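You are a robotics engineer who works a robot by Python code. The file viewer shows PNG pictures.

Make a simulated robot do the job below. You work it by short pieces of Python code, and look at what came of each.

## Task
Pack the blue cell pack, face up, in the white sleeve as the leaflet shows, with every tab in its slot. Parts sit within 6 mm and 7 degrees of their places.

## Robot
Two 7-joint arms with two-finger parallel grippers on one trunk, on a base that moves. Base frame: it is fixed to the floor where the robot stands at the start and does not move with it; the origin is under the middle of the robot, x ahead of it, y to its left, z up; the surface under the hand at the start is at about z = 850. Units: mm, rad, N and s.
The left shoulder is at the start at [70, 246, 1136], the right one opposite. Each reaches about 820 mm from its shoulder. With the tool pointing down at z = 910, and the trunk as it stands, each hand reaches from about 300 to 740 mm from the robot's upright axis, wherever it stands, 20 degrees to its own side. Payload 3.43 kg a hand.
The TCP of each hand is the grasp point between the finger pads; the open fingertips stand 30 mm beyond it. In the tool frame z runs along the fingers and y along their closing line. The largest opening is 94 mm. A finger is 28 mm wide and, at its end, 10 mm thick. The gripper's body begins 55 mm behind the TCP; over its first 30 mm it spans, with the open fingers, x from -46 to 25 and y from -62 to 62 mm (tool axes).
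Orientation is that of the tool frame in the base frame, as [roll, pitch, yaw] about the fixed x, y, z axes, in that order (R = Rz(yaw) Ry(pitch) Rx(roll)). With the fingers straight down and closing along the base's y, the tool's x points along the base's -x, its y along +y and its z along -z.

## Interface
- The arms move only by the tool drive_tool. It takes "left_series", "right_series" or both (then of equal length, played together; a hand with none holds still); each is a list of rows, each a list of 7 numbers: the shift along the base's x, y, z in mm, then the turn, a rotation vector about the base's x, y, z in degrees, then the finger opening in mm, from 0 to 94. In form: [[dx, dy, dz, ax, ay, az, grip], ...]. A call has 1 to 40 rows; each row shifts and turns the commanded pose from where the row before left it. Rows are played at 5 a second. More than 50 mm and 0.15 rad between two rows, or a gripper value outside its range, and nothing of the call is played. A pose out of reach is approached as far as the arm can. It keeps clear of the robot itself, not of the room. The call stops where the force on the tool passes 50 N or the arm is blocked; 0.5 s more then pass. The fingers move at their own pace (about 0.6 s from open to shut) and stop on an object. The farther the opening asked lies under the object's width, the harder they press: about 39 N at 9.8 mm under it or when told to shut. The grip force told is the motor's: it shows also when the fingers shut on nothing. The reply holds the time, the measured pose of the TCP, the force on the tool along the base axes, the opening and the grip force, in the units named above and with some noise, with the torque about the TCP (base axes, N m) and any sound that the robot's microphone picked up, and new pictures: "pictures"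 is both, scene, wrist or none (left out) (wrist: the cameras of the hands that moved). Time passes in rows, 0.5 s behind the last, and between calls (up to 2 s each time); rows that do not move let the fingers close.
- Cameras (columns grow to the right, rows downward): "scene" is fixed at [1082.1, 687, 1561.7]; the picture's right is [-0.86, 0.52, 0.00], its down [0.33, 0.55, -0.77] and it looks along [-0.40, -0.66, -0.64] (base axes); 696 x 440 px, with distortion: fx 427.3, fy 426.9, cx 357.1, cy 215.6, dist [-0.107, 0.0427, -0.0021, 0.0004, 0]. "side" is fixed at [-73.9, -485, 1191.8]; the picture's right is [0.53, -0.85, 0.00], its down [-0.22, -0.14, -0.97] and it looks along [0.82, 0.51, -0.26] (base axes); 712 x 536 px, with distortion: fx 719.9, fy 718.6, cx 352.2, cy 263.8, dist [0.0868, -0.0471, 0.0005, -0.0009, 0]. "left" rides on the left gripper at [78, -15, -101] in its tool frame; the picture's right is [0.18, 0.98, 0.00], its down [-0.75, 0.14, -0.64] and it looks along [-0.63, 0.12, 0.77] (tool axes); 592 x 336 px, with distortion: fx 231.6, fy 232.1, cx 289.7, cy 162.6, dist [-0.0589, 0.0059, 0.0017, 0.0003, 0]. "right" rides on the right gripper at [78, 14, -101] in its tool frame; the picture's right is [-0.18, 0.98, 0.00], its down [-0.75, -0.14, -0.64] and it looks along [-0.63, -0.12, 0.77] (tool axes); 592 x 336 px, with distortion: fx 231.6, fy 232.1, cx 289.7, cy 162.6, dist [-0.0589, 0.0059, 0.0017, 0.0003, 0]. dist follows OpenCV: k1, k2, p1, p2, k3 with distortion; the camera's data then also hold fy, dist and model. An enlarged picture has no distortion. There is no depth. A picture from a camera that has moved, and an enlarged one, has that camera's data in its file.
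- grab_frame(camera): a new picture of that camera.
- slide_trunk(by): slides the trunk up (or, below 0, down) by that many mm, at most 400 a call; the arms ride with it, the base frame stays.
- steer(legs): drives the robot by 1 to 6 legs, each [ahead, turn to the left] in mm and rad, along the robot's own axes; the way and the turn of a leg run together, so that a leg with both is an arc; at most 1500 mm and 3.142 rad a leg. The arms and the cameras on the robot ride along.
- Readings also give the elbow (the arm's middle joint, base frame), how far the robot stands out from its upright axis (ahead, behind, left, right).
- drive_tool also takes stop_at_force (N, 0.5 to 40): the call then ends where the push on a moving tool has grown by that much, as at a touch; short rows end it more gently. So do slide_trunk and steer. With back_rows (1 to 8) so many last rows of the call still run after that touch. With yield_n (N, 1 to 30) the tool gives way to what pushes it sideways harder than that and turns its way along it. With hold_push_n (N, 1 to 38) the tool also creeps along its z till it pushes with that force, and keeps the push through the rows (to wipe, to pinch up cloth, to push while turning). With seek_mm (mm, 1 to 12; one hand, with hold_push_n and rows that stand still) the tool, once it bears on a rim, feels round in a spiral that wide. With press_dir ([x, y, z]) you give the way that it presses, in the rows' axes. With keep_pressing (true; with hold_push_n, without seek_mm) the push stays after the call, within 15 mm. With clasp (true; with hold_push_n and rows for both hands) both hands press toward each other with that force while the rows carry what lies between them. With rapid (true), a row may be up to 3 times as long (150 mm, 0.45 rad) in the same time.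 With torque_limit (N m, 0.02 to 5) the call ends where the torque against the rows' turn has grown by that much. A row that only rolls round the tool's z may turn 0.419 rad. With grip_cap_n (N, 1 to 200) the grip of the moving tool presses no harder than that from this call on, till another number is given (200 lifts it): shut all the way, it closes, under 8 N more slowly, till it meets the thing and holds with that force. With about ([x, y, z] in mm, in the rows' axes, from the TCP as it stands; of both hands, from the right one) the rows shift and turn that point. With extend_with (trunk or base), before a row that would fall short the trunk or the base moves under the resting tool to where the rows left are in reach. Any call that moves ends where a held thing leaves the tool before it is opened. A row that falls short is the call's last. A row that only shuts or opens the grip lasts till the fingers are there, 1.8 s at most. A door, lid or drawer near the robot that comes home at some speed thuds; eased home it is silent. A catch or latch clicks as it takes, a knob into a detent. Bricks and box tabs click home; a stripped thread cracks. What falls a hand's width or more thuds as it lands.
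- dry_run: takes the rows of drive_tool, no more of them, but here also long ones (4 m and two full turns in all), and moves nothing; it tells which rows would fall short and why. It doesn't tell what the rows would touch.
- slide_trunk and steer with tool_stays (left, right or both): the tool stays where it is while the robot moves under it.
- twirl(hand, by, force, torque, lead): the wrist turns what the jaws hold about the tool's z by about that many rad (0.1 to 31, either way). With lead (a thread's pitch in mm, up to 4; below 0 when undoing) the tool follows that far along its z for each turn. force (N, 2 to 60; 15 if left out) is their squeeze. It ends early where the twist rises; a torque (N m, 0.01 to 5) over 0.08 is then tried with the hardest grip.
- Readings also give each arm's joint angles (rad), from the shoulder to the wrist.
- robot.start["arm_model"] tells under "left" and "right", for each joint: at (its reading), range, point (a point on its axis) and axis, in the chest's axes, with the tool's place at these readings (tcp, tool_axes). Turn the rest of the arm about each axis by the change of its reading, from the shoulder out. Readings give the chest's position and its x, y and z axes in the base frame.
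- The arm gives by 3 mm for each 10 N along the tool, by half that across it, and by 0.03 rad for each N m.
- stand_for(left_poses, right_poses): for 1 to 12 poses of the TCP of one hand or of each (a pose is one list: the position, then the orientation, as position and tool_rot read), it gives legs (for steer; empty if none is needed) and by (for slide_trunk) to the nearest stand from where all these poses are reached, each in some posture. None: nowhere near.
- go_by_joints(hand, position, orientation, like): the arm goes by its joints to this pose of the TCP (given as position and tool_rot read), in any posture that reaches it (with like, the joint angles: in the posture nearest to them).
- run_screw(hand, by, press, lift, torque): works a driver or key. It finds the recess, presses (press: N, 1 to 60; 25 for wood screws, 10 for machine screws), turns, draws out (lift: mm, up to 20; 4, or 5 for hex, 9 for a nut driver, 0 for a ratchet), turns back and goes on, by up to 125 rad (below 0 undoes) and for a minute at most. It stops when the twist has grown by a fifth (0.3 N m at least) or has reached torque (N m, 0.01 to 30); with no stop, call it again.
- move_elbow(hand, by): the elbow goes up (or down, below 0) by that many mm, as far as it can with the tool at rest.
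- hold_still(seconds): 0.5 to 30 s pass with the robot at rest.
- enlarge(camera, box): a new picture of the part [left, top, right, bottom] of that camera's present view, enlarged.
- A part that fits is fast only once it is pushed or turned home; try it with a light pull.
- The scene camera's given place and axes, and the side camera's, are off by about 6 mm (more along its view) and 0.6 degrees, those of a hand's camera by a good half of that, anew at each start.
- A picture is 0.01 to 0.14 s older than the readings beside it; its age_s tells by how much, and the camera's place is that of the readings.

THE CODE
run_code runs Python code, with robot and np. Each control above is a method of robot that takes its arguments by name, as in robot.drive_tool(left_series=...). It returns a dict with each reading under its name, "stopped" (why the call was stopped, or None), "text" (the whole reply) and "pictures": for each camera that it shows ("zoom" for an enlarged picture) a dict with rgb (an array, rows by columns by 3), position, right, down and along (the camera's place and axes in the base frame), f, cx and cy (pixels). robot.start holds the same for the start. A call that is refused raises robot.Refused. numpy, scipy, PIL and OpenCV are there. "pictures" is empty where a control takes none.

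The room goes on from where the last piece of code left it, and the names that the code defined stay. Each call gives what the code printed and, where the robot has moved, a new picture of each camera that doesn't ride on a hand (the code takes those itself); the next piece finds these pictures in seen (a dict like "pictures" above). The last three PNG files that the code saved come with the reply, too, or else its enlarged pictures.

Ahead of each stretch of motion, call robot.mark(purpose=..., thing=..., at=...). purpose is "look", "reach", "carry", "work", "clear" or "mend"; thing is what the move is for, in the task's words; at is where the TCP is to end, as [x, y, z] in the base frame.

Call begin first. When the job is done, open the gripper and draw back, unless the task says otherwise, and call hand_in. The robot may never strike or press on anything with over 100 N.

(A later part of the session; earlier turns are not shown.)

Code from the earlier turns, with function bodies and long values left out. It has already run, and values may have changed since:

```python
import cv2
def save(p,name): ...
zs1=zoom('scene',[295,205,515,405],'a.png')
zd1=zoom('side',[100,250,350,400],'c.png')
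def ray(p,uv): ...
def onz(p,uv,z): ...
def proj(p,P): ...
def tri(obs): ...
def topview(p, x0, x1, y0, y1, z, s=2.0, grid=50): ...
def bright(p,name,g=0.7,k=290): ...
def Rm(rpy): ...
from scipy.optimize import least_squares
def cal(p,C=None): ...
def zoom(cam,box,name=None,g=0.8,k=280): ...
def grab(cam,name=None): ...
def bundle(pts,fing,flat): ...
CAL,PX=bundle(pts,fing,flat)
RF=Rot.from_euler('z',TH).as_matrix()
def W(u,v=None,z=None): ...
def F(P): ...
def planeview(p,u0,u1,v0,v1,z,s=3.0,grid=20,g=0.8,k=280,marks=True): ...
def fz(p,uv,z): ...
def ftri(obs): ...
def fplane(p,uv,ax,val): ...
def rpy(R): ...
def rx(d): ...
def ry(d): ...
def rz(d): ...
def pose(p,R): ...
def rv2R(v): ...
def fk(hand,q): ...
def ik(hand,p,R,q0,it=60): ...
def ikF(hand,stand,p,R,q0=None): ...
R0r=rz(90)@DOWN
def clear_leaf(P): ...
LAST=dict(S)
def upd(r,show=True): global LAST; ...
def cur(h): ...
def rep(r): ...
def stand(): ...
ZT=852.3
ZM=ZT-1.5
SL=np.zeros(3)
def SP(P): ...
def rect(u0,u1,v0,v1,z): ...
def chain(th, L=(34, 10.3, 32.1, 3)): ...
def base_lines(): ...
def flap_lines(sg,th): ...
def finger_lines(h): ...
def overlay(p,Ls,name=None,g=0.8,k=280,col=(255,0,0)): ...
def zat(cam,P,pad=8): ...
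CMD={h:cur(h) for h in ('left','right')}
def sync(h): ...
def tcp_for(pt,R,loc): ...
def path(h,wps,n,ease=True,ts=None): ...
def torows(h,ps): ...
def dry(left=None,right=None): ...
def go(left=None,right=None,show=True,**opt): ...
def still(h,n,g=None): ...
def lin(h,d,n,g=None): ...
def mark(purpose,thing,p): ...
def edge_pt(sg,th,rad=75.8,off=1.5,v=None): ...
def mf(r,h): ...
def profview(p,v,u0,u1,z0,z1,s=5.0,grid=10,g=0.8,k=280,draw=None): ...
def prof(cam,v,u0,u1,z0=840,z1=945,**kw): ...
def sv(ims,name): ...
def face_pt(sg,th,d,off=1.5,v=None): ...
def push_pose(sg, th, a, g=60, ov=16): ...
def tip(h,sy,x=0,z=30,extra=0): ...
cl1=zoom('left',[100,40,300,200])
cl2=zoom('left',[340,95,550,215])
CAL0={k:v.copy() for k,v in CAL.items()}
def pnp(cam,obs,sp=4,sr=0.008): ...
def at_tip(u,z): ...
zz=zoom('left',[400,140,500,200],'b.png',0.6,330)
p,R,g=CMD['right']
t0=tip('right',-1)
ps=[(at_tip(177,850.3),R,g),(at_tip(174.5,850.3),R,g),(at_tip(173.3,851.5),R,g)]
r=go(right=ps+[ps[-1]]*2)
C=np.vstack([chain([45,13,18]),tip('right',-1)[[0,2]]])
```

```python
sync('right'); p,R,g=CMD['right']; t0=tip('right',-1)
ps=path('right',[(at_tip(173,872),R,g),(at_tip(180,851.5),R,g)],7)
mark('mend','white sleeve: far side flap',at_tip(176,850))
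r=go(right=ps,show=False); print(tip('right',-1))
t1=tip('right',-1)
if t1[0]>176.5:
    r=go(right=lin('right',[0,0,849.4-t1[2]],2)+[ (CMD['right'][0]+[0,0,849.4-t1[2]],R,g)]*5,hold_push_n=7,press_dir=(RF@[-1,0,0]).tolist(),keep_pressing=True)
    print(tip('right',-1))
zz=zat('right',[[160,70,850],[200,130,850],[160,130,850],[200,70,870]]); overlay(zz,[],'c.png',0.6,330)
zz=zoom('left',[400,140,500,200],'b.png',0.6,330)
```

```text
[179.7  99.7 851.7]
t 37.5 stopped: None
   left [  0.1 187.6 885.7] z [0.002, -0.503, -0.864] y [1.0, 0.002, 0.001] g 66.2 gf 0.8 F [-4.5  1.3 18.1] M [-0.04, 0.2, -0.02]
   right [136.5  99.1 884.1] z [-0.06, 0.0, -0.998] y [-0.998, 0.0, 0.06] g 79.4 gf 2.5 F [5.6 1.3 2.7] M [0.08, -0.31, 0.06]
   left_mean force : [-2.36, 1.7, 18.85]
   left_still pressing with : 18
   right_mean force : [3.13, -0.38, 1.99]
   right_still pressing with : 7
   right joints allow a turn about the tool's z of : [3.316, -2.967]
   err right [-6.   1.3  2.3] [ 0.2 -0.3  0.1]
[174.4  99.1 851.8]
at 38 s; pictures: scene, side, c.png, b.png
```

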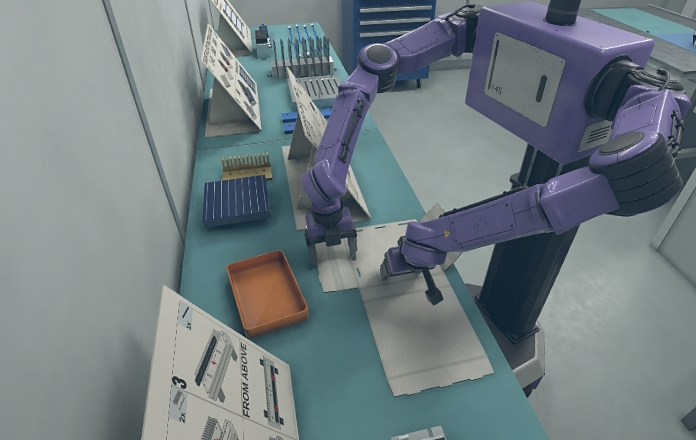

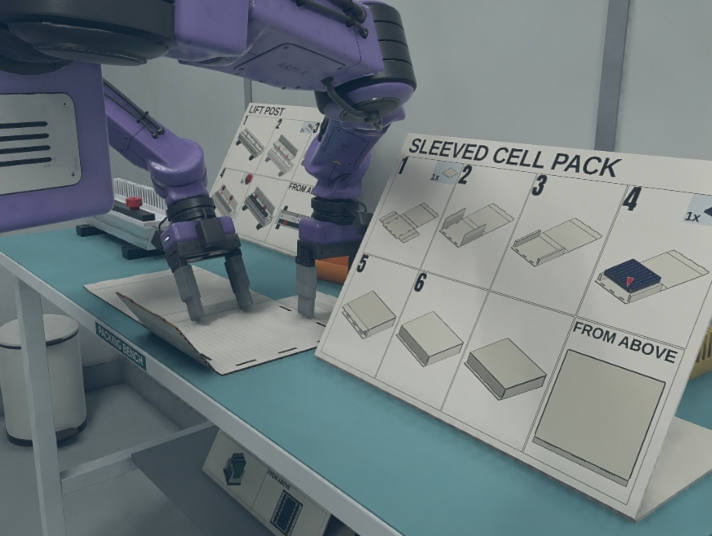

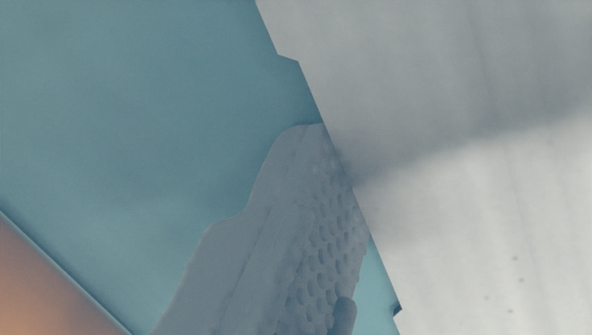

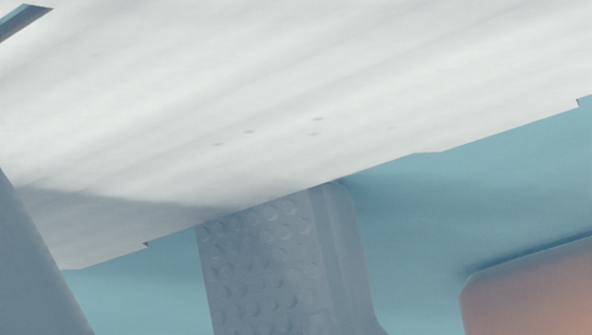

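```python
PU=(RF@[-1,0,0]).tolist()
k0=zoom('left',[400,130,560,200])
mark('work','white sleeve: raise the far side wall',CMD['right'][0]+[0,0,7])
r=go(right=lin('right',[0,0,-3],3)+[(CMD['right'][0]+[0,0,-3],)+CMD['right'][1:]],hold_push_n=7,press_dir=PU,keep_pressing=True); print(tip('right',-1))
k1=zoom('left',[400,130,560,200],'a.png',0.6,330)
if tip('right',-1)[0]>172:
    r=go(right=lin('right',[0,0,11],9),hold_push_n=7,press_dir=PU,keep_pressing=True); print(tip('right',-1))
k2=zoom('left',[400,130,560,200],'b.png',0.6,330)
zz=zat('right',[[160,70,850],[200,130,850],[160,130,850],[200,70,870]]); overlay(zz,[],'c.png',0.6,330);
```

```text
t 38.7 stopped: None
   left [  0.1 187.6 885.7] z [0.002, -0.503, -0.864] y [1.0, 0.002, 0.001] g 66.2 gf 0.9 F [-3.3  1.9 18.5] M [-0.04, 0.21, -0.04]
   right [136.1  98.9 883.7] z [-0.054, -0.001, -0.999] y [-0.999, 0.002, 0.054] g 79.9 gf 3.2 F [8.1 1.1 5.9] M [0.05, -0.55, 0.06]
   left_still pressing with : 18
   right_still pressing with : 7
   right joints allow a turn about the tool's z of : [3.316, -2.967]
   err right [-0.4 -0.1  2.6] [-0.1 -0.3 -0.1]
[174.4  98.8 851.6]
t 40.8 stopped: None
   left [  0.1 187.4 885.7] z [-0.002, -0.503, -0.864] y [1.0, -0.001, -0.001] g 66.2 gf 0.7 F [-4.7 -0.  17.8] M [-0.04, 0.2, -0.11]
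   right [137.   99.4 891. ] z [-0.064, 0.001, -0.998] y [-0.998, 0.002, 0.064] g 79.5 gf 2.6 F [ 5.   2.4 -0.3] M [0.04, -0.16, 0.07]
   left_still pressing with : 18
   right_still pressing with : 7
   right joints allow a turn about the tool's z of : [3.491, -2.967]
   err right [ 0.9  0.4 -3.7] [0.1 0.6 0. ]
[174.8  99.3 858.5]
at 41 s; pictures: scene, side, a.png, b.png, c.png
```

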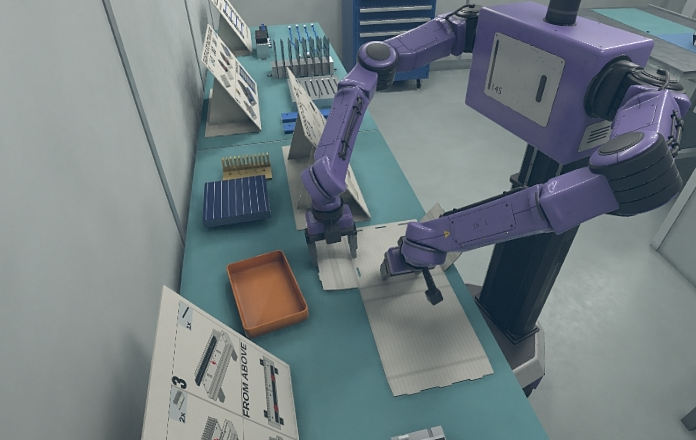

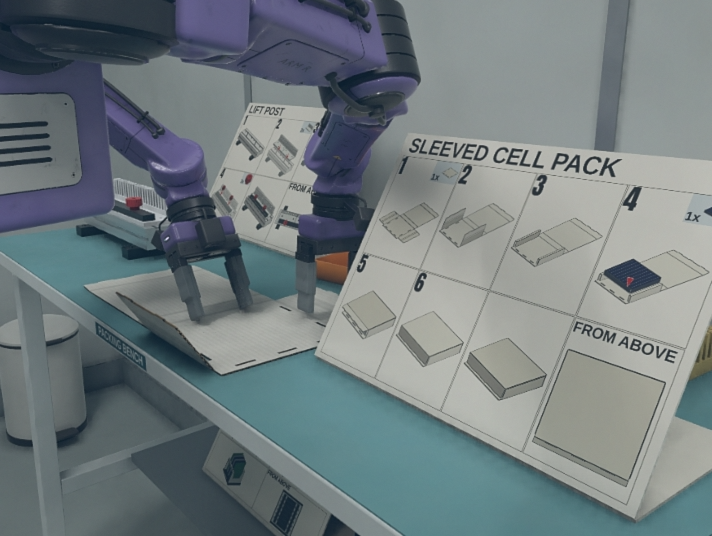

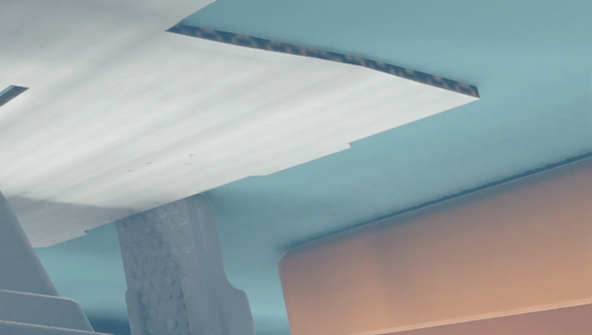

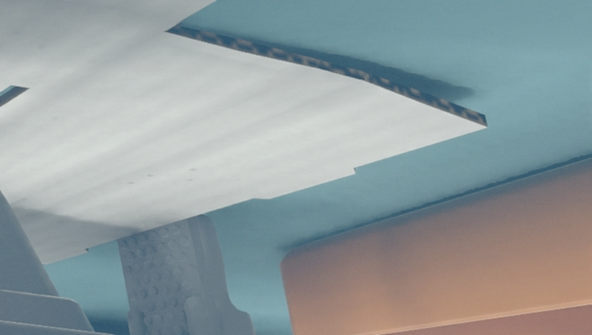

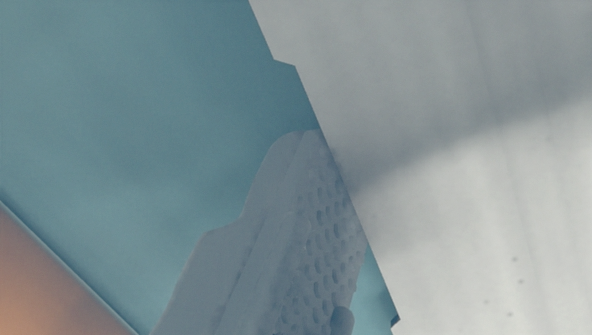

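```python
p,R,g=CMD['right']
ps=[]
for i in range(14):
    h=7+20*(i+1)/14; ps.append((p+[-(h*h-49)/95,0,h-7],R,g))
mark('work','white sleeve: raise the far side wall',ps[-1][0])
r=go(right=ps+[ps[-1]]*2,hold_push_n=7,press_dir=PU); print(tip('right',-1),mf(r,'right'))
k2=zoom('left',[380,130,560,230],'b.png',0.6,330)
tp=tip('right',-1)
zz=zat('right',[tp+[-15,-30,0],tp+[20,30,0],tp+[20,-30,20]]); overlay(zz,[],'c.png',0.6,330)
sv([prof('scene',191,90,200,draw=[tp[[0,2]]]),prof('scene',188,90,200,draw=[tp[[0,2]]])],'a.png')
```

```text
t 44.4 stopped: None
   left [  0.1 187.4 885.7] z [0.001, -0.504, -0.864] y [1.0, -0.0, 0.001] g 66.2 gf 0.5 F [-2.   0.8 18.4] M [-0.01, 0.24, -0.12]
   right [116.2  97.6 909.9] z [-0.07, -0.003, -0.998] y [-0.998, 0.001, 0.07] g 78.6 gf 0.2 F [0.6 0.  0.1] M [-0.02, 0.0, -0.04]
   left_mean force : [-2.01, 1.52, 18.57]
   left_still pressing with : 18
   right_mean force : [-0.31, -0.02, -0.11]
   right joints allow a turn about the tool's z of : [3.491, -3.142]
   err right [-13.7  -1.7  -1.1] [-0.2  0.3  0.1]
[153.3  97.5 877.2] [-0.29, -0.12, -0.11]
at 44 s; pictures: scene, side, b.png, c.png, a.png
```

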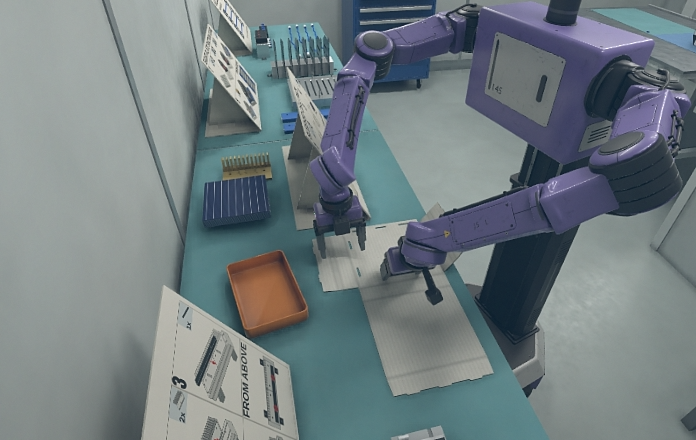

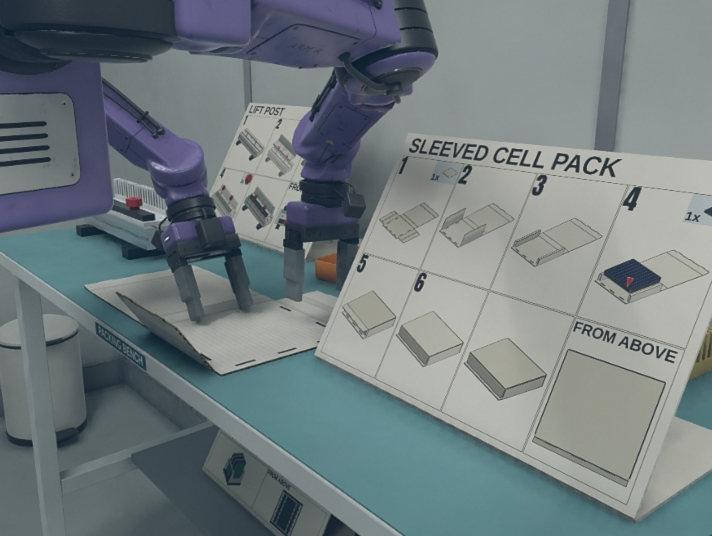

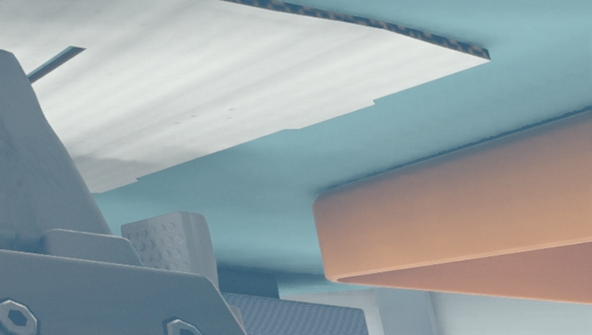

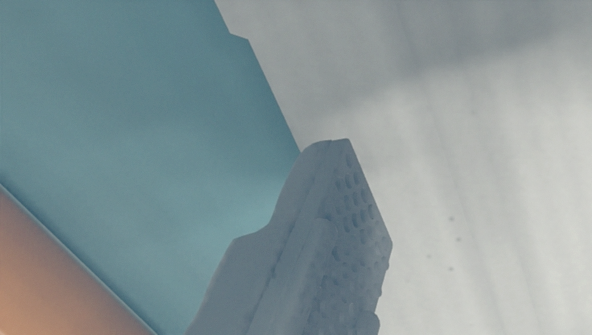

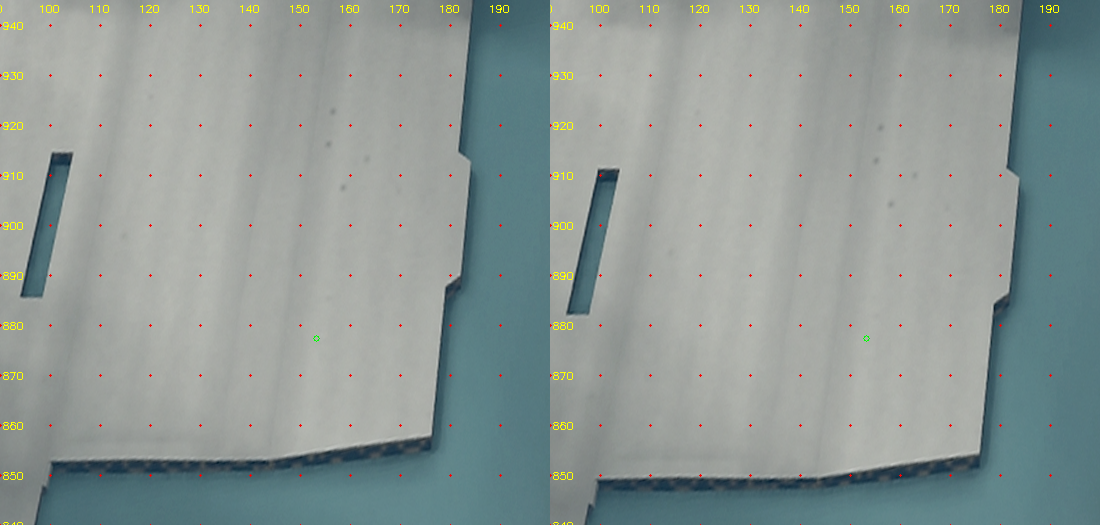

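```python
sync('right'); p,R,g=CMD['right']; t0=tip('right',-1)
ps=path('right',[(at_tip(174,864),R,g),(at_tip(179,851.0),R,g)],5)
mark('mend','white sleeve: far side flap',at_tip(176,850))
r=go(right=ps,show=False); t1=tip('right',-1); print(t1)
if t1[0]>176.7:
    dz=845.5-t1[2]
    r=go(right=lin('right',[0,0,dz],3)); print(tip('right',-1))
    r=go(right=lin('right',[-1,0,-1.5],6),hold_push_n=9,press_dir=PU); print(tip('right',-1))
zz=zat('right',[[160,70,850],[200,130,850],[160,130,850],[200,70,870]]); overlay(zz,[],'c.png',0.6,330)
zz=zoom('left',[400,130,560,200],'b.png',0.6,330)
```

```text
[178.   98.4 850.3]
t 46.5 stopped: None
   left [ -0.  187.3 885.7] z [0.003, -0.502, -0.865] y [1.0, 0.001, 0.003] g 66.2 gf 0.8 F [ 1.1  1.8 17.1] M [-0.05, 0.26, -0.14]
   right [140.8  98.6 882.5] z [-0.062, -0.001, -0.998] y [-0.998, 0.002, 0.062] g 78.4 gf 0.1 F [-1.5 -1.9  8.3] M [-0.02, -0.35, -0.06]
   left_still pressing with : 18
   right joints allow a turn about the tool's z of : [3.316, -2.793]
   err right [-1.1  1.   3.6] [ 0.1 -0.5 -0.1]
[178.1  98.5 850.1]
t 47.8 stopped: None
   left [  0.1 187.3 885.7] z [0.001, -0.502, -0.865] y [1.0, -0.0, 0.001] g 66.2 gf 0.6 F [-2.9  2.  18.4] M [0.03, 0.23, -0.08]
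   right [138.   99.5 882.2] z [-0.045, -0.002, -0.999] y [-0.999, 0.005, 0.045] g 79.9 gf 3.9 F [ 7.1 -0.8  9.3] M [-0.04, -0.74, -0.01]
   left_still pressing with : 18
   right joints allow a turn about the tool's z of : [3.491, -2.967]
   err right [-2.9  1.8  4.8] [ 0.1 -1.4 -0.2]
[176.5  99.2 850.4]
at 48 s; pictures: scene, side, c.png, b.png
```

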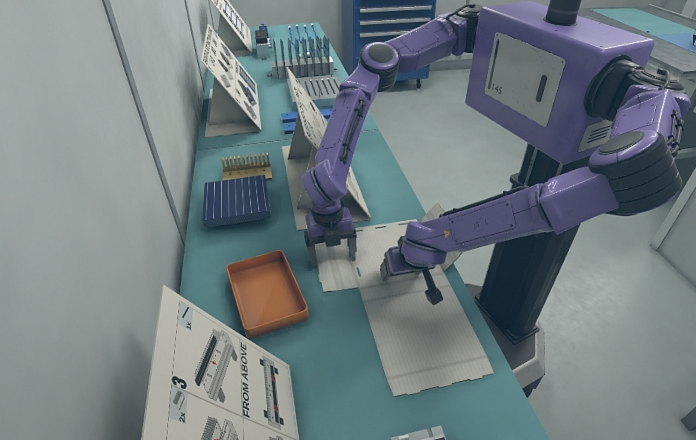

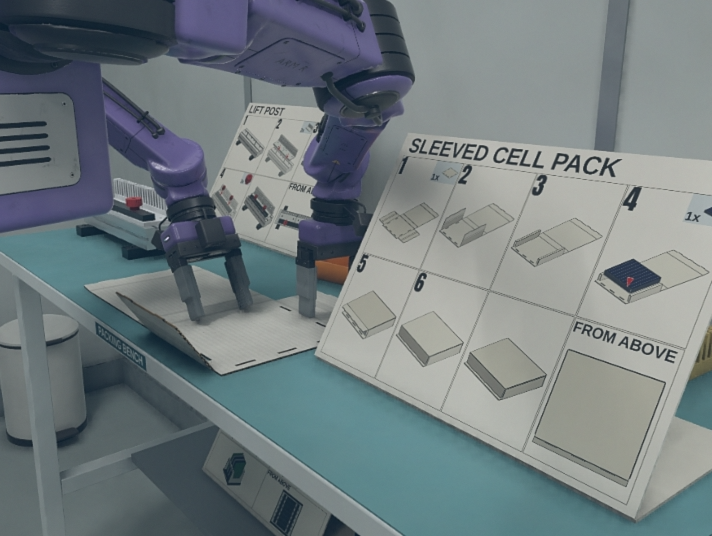

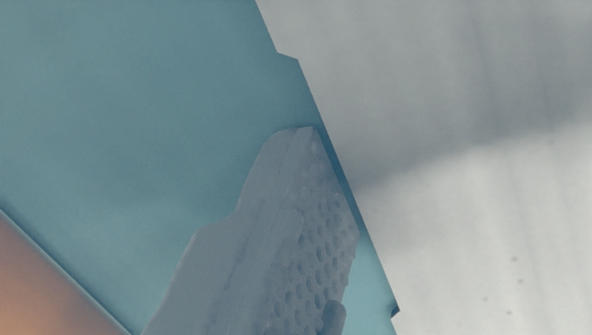

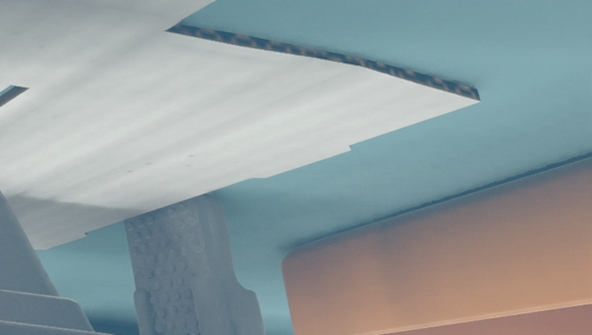

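```python
ps=lin('right',[0,0,2.4],2); 
mark('work','white sleeve: raise the far side wall',CMD['right'][0]+[-6,0,18])
r=go(right=ps+[ps[-1]]*4,hold_push_n=10,press_dir=PU); t1=tip('right',-1); print(t1,mf(r,'right'),mf(r,'left'))
zz=zat('right',[[160,70,850],[200,130,850],[160,130,850],[200,70,870]]); overlay(zz,[],'a.png',0.6,330);
```

```text
t 49.3 stopped: None
   left [  0.1 187.3 885.7] z [0.001, -0.502, -0.865] y [1.0, 0.0, 0.001] g 66.2 gf 0.9 F [-2.9  0.3 16.8] M [-0.04, 0.2, -0.09]
   right [136.4  98.4 882.5] z [-0.051, -0.001, -0.999] y [-0.999, 0.002, 0.051] g 79.9 gf 4.3 F [8.7 1.5 4.6] M [0.01, -0.57, 0.06]
   left_mean force : [-2.55, 1.57, 19.35]
   left_still pressing with : 18
   right_mean force : [7.0, -1.49, 5.27]
   right joints allow a turn about the tool's z of : [3.491, -2.967]
   err right [-1.5 -1.  -2.1] [0.1 0.3 0.2]
[174.8  98.3 850.5] [7.11, 0.82, 5.27] [-2.92, 0.67, 19.35]
at 49 s; pictures: scene, side, a.png
```

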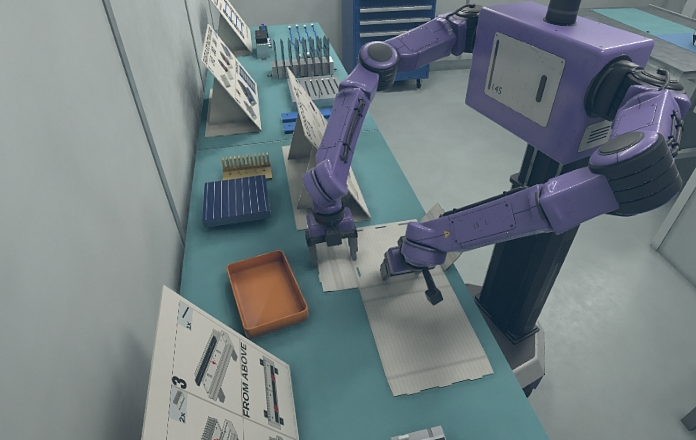

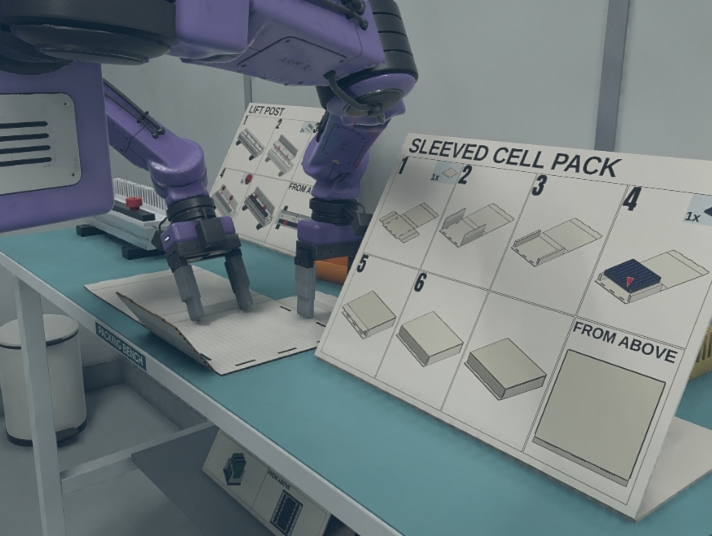

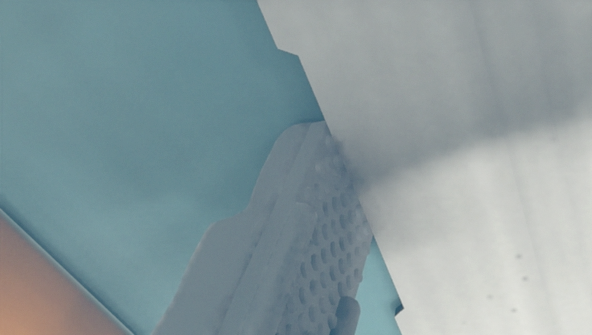

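```python
p,R,g=CMD['right']
ps=[(p+[-max(h,0)**2/85,0,h+2.5],R,g) for h in (-0.5,2,5,8.5,12.5,17,21.5,26,30,34,37.5,40)]
mark('work','white sleeve: raise the far side wall',ps[-1][0])
r=go(right=ps,hold_push_n=6,press_dir=PU); tp=tip('right',-1); print(tp)
k2=zoom('left',[380,130,560,230],'b.png',0.6,330)
zz=zat('right',[tp+[-15,-30,0],tp+[20,30,0],tp+[20,-30,20]]); overlay(zz,[],'c.png',0.6,330)
sv([prof('scene',191,90,200,draw=[tp[[0,2]]]),prof('left',191,90,200,draw=[tp[[0,2]]])],'a.png')
```

```text
t 52.1 stopped: None
   left [ -0.  187.3 885.7] z [0.001, -0.504, -0.864] y [1.0, -0.001, 0.001] g 66.2 gf 0.9 F [-2.9  0.9 16.6] M [0.01, 0.22, -0.16]
   right [126.3  99.2 921.1] z [-0.065, -0.004, -0.998] y [-0.998, 0.003, 0.065] g 79.3 gf 1.7 F [ 4.1 -1.  -0.1] M [0.02, -0.11, -0.02]
   left_still pressing with : 18
   right joints allow a turn about the tool's z of : [3.491, -3.142]
   err right [ 8.7  0.8 -3.9] [-0.2  0.8 -0.1]
[164.   99.  888.6]
at 52 s; pictures: scene, side, b.png, c.png, a.png
```

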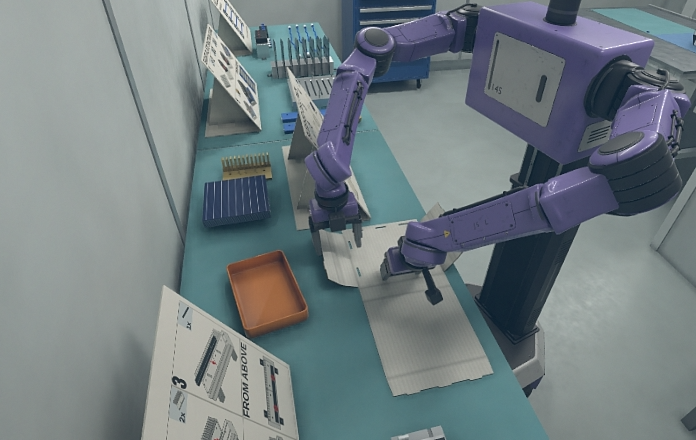

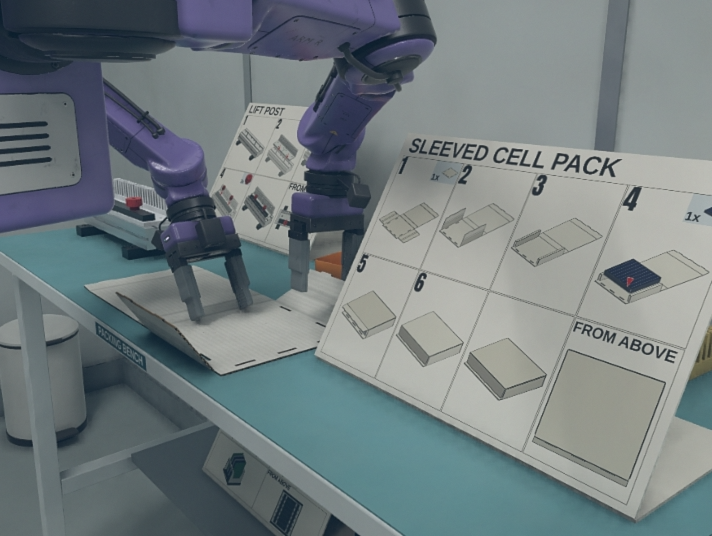

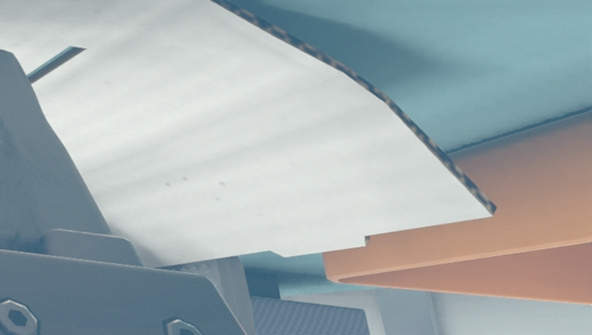

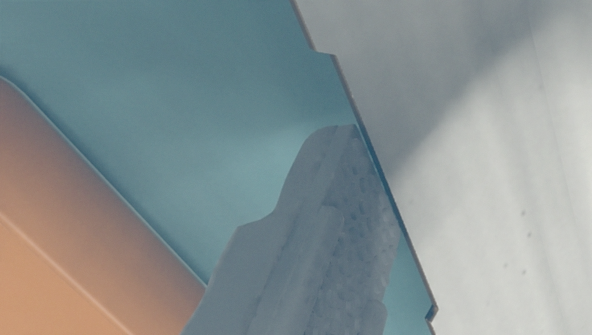

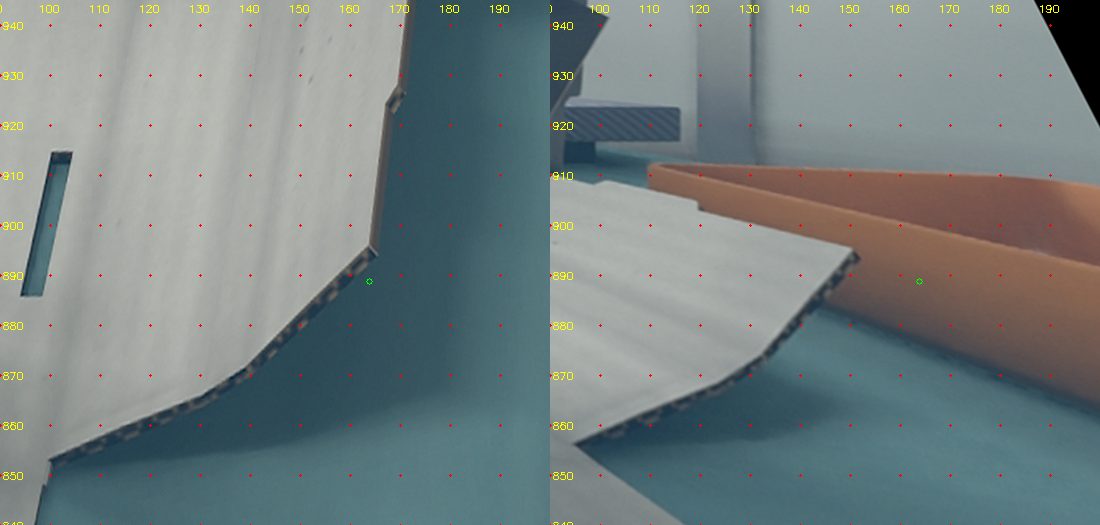

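```python
sync('right'); g=CMD['right'][2]
ps=[]
for ang,rad,a in ((33,73.5,-4),(38,72.5,-4),(45,71.7,-4),(53,71,-4),(62,69.8,-4),(71,67.5,-4),(79,64.5,-3),(86,61.5,-2),(91,59.5,0),(93,59,2)):
    R=ry(-a)@R0r; t=np.radians(ang)
    ps.append((tcp_for([99.3+rad*np.cos(t),99,ZM+rad*np.sin(t)],R,[0,-79.3/2,30]),R,g))
mark('work','white sleeve: raise the far side wall',ps[-1][0])
r=go(right=ps+[ps[-1]]*2); tp=tip('right',-1); print(tp,mf(r,'right'))
overlay(grab('right'),base_lines(),'b.png')
sv([prof('scene',191,50,160,draw=[tp[[0,2]]]),prof('left',191,50,160,draw=[tp[[0,2]]])],'a.png')
```

```text
t 54.6 stopped: None
   left [ -0.  187.3 885.7] z [0.001, -0.504, -0.864] y [1.0, -0.001, 0.001] g 66.2 gf 0.9 F [-2.2  0.8 19.5] M [-0.0, 0.22, -0.17]
   right [ 53.1  98.5 939.3] z [0.035, -0.004, -0.999] y [-0.999, -0.003, -0.035] g 79.1 gf 1.1 F [2.5 0.5 1.3] M [-0.02, -0.11, -0.1]
   left_mean force : [-1.9, 1.25, 18.76]
   left_still pressing with : 18
   right_mean force : [1.49, -0.92, 1.22]
   right joints allow a turn about the tool's z of : [3.316, -3.316]
   err right [-2.4 -0.5  1. ] [-0.2  0.   0.2]
[ 93.7  98.5 910.7] [1.71, -0.4, 1.22]
at 55 s; pictures: scene, side, b.png, a.png
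```

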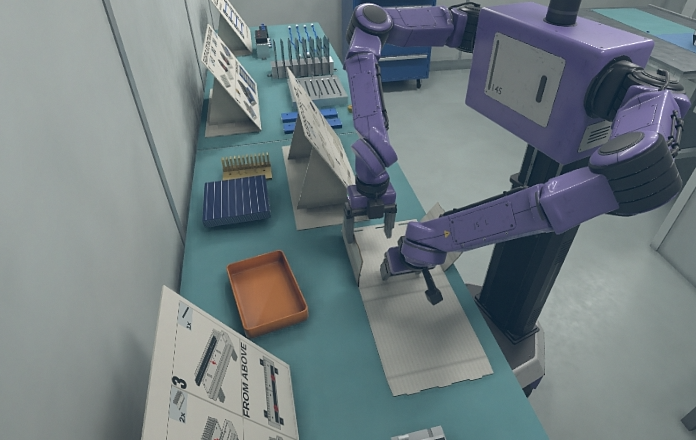

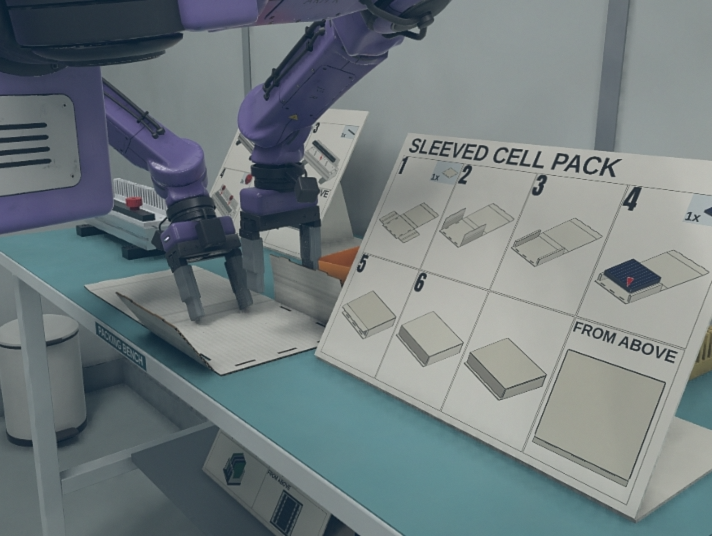

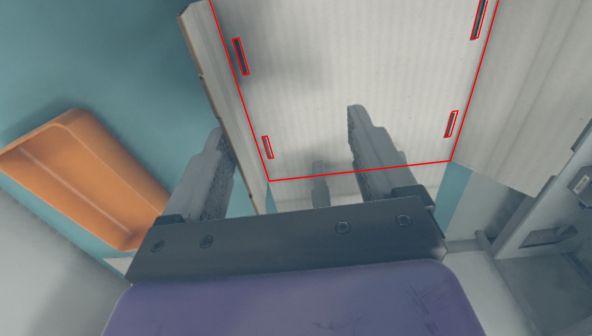

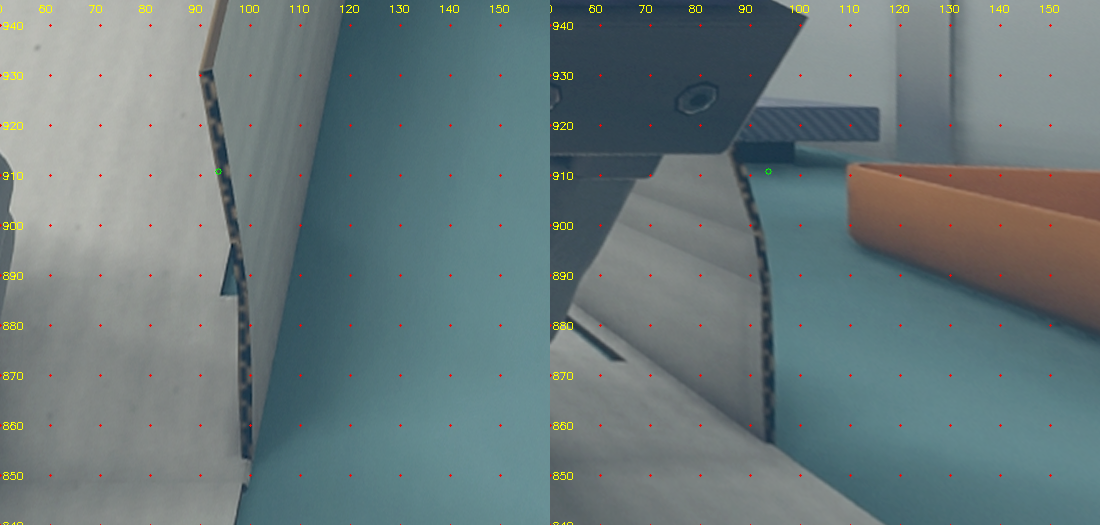

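```python
def shift_of(pa,pb,u,v,r=22,z=ZT):
    A=cv2.cvtColor(planeview(pa,u-r,u+r,v-r,v+r,z,3,grid=100000,marks=False),cv2.COLOR_RGB2GRAY).astype(np.float32)
    B=cv2.cvtColor(planeview(pb,u-r-15,u+r+15,v-r-15,v+r+15,z,3,grid=100000,marks=False),cv2.COLOR_RGB2GRAY).astype(np.float32)
    m=cv2.matchTemplate(B,A,cv2.TM_CCOEFF_NORMED); _,mx,_,loc=cv2.minMaxLoc(m)
    return round(-(loc[1]-45)/3,1),round(-(loc[0]-45)/3,1),round(mx,2)
zn=zoom('scene',[295,205,515,405]); zdn=zoom('side',[100,250,350,400])
for u,v in ((85,445),(-85,445),(30,445)): print('scene',u,v,shift_of(zs1,zn,u,v))
for u,v in ((-80,25),(-89,58),(-45,25)): print('side',u,v,shift_of(zd1,zdn,u,v))
def pinch_pose(sg,th,d=15,g=0):
    R=rz(SL[2])@ry(-sg*(sum(th)-90))@R0r
    return (tcp_for(face_pt(sg,th,d,off=0),R,[0,0,30]),R,g)
VW=96
def bend_path(sg,th0,th1,n=14,d=15):
    ps=[]
    for i in range(n):
        s=(i+1)/n; s=0.4*s+0.6*(3*s*s-2*s**3)
        ps.append(pinch_pose(sg,[th0[0]+(th1[0]-th0[0])*s,th0[1]+(th1[1]-th0[1])*s**0.6,th0[2]+(th1[2]-th0[2])*s**1.2],d))
    return ps
P1=path('right',[pinch_pose(1,[86,9,7],15,6)],6,ease=False)
P2=bend_path(1,[86,9,7],[3,82,64])
dry(right=P1+P2); print(np.abs(np.array(torows('right',P1+P2))).max(0))
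```

```text
scene 85 445 (1.3, -0.7, 0.98)
scene -85 445 (1.7, 0.3, 0.98)
scene 30 445 (1.7, -0.3, 0.98)
side -80 25 (-1.3, 0.3, 0.63)
side -89 58 (-1.0, 0.3, 0.32)
side -45 25 (-1.3, 0.0, 0.97)
every row is in reach
[ 5.5  2.4  5.3  2.6  7.7  0.  67.7]
at 55 s; pictures: scene, side, 176_zoom.png, 177_zoom.png
```

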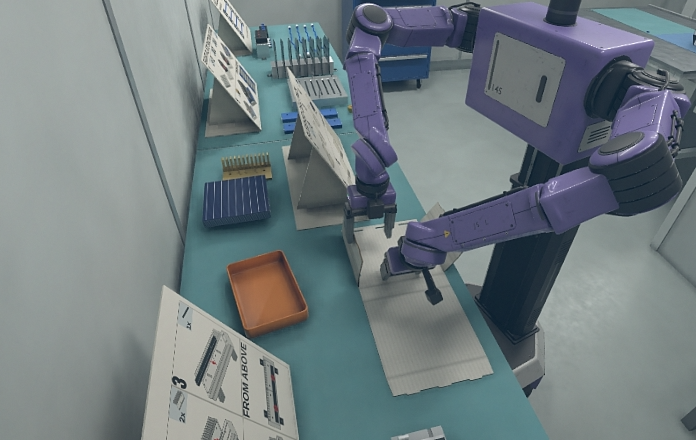

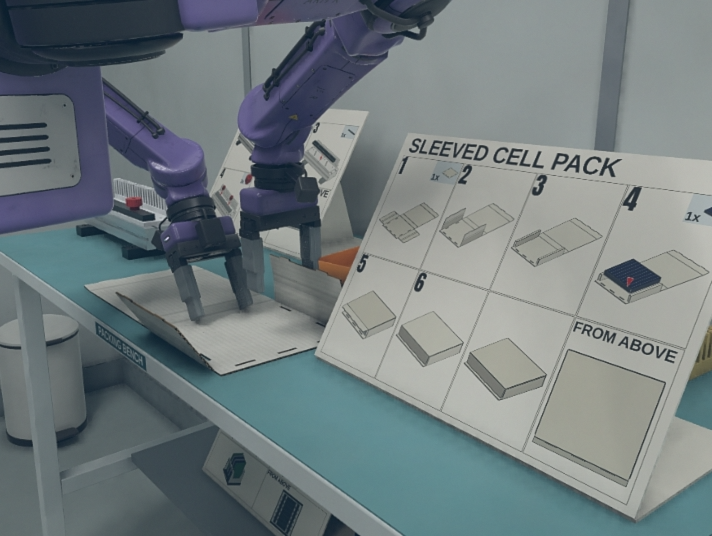

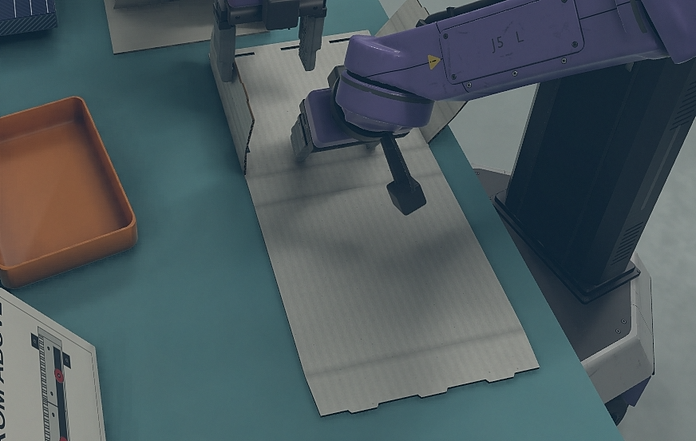

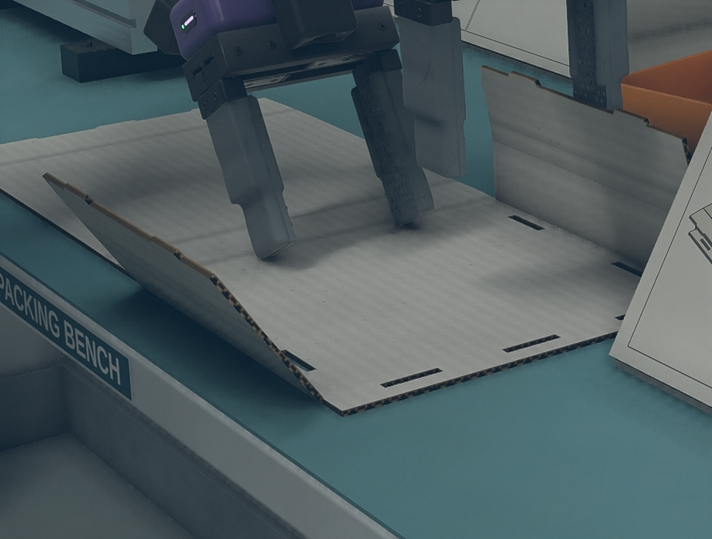

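```python
SL[:]=(-1.45,0,-0.38)
P1=path('right',[pinch_pose(1,[86,9,7],15,14)],5,ease=False)
mark('work','white sleeve: roll the far side wall over',pinch_pose(1,[3,82,64])[0])
r=go(right=P1+[(P1[-1][0],P1[-1][1],0)],grip_cap_n=25)
P2=bend_path(1,[86,9,7],[3,82,64])
sv([prof('scene',191,50,160)],'b.png')
if 0.3<LAST['right_gripper_width']<6 or LAST['right_grasp_force']>5:
    r=go(right=P2+[P2[-1]]*2); print(mf(r,'right'))
C=chain([3,82,64])
sv([prof('scene',191,50,160,draw=C),prof('left',191,50,160,draw=C)],'a.png')
overlay(grab('right'),base_lines(),'c.png');
```

```text
t 57.7 stopped: None
   left [ -0.  187.3 885.7] z [0.001, -0.504, -0.864] y [1.0, -0.001, 0.001] g 66.2 gf 0.9 F [-2.4  1.4 18.6] M [-0.03, 0.23, -0.17]
   right [ 88.   95.9 940.1] z [0.199, 0.002, -0.98] y [-0.98, 0.007, -0.199] g 1.7 gf 38.7 F [ 1.6 -0.8  0.2] M [-0.05, -0.03, -0.01]
   left_still pressing with : 18
   right joints allow a turn about the tool's z of : [3.142, -3.316]
   err right [-2.6  0.5  1.1] [0.2 0.5 0. ]
t 61.0 stopped: None
   left [  0.  187.2 885.7] z [0.001, -0.503, -0.864] y [1.0, -0.001, 0.001] g 66.2 gf 1.0 F [-3.6  1.5 16.7] M [-0.02, 0.21, -0.12]
   right [100.8  96.4 891. ] z [0.867, -0.001, -0.499] y [-0.499, 0.001, -0.867] g 2.3 gf 25.1 F [13.4 -0.9  8.9] M [0.08, -0.51, 0.05]
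   left_mean force : [-3.38, 2.7, 18.23]
   left_still pressing with : 18
   right_mean force : [12.67, -3.46, 9.29]
   right joints allow a turn about the tool's z of : [2.269, -1.92]
   err right [6.  1.1 5. ] [ 0.1 -1.1  0.3]
[13.11, 0.77, 9.29]
at 61 s; pictures: scene, side, b.png, a.png, c.png
```

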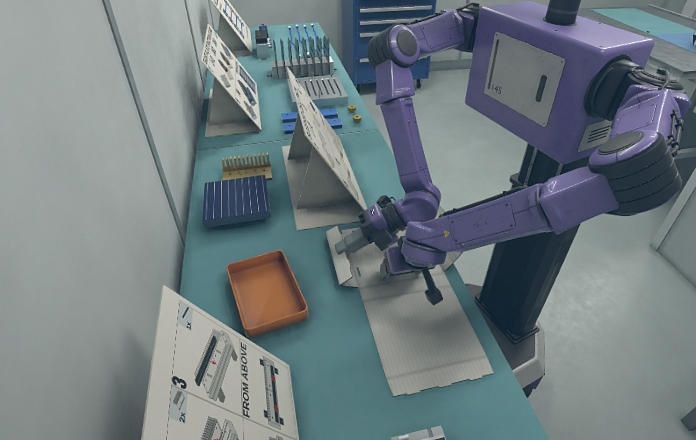

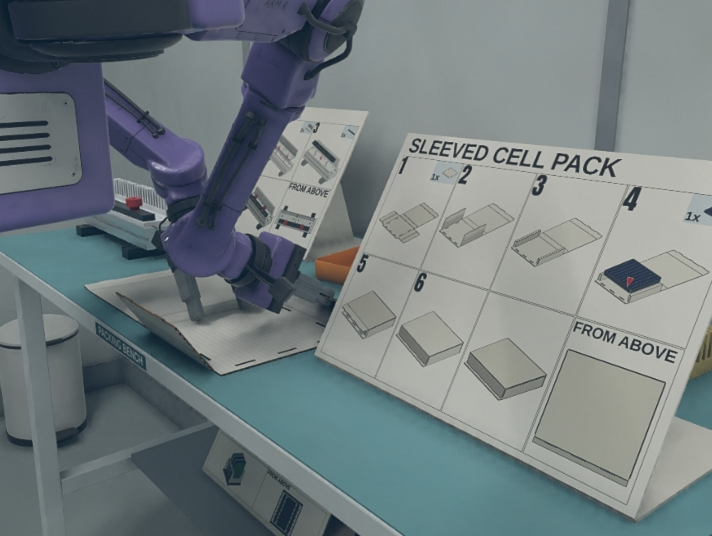

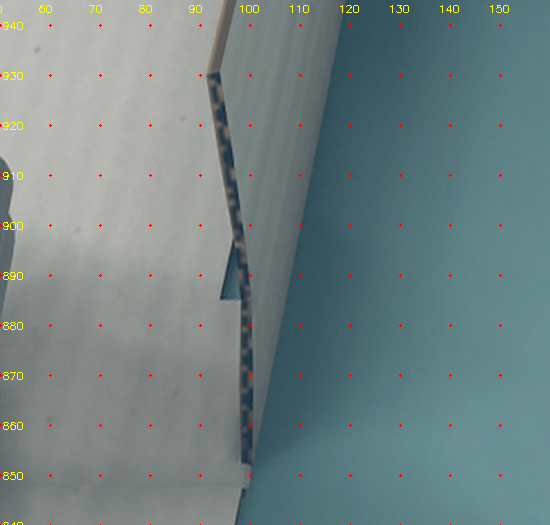

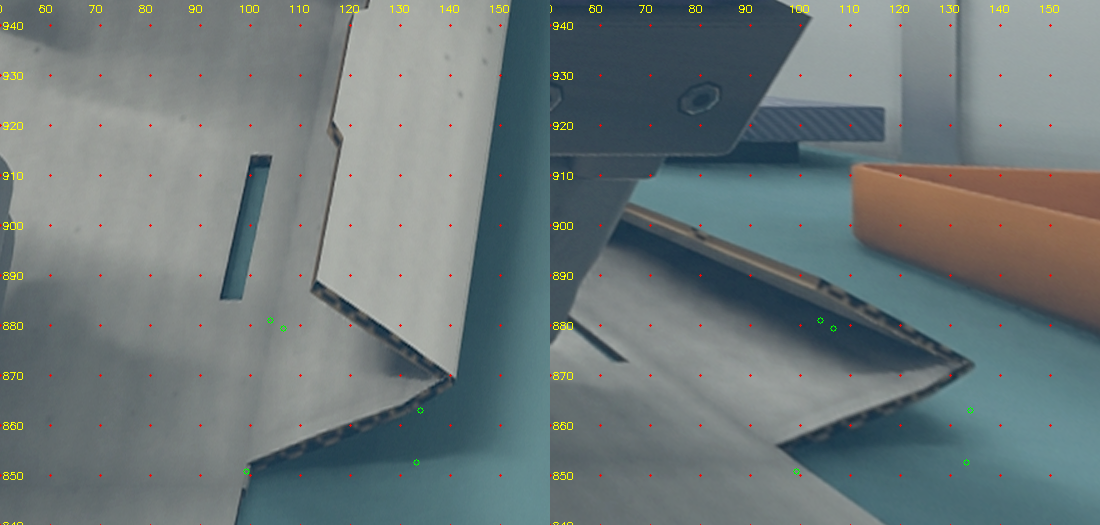

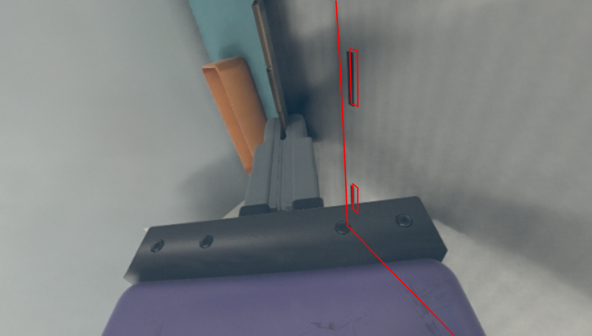

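```python
ps=[pinch_pose(1,th,15,0) for th in ([20,14,115],[29,12,106],[40,10,95],[51,8,83],[58,6,76])]
ps+=[pinch_pose(1,[58,6,76],15,12),pinch_pose(1,[58,6,76],11,12),pinch_pose(1,[58,6,76],6,12),pinch_pose(1,[58,6,76],2,12)]
t=robot.dry_run(right_series=torows('right',ps))['text']; print(t)
if t.startswith('every'):
    mark('work','white sleeve: roll the far side wall over',ps[-1][0])
    r=go(right=ps)
def tips2(h='right'): return [tip(h,s,extra=e)[[0,2]]-[SL[0]-np.radians(SL[2])*VW,0] for s in (-1,1) for e in (0,10)]
C=np.vstack([chain([58,6,76])]+tips2())
sv([prof('scene',191,50,160,draw=C),prof('left',191,50,160,draw=C)],'a.png')
overlay(grab('right'),[],'c.png');
```

```text
every row is in reach
t 63.4 stopped: None
   left [ -0.  187.3 885.7] z [0.001, -0.504, -0.864] y [1.0, -0.001, 0.001] g 66.2 gf 0.6 F [-1.8  1.8 17.7] M [-0.04, 0.26, -0.16]
   right [ 94.1  94.7 910.5] z [0.764, 0.002, -0.645] y [-0.645, 0.004, -0.764] g 12.2 gf 0.7 F [0.9 0.5 2.7] M [-0.02, -0.04, 0.01]
   left_still pressing with : 18
   right joints allow a turn about the tool's z of : [2.618, -3.316]
   err right [-2.4 -0.7  1. ] [0.2 0.2 0.3]
at 63 s; pictures: scene, side, a.png, c.png
```

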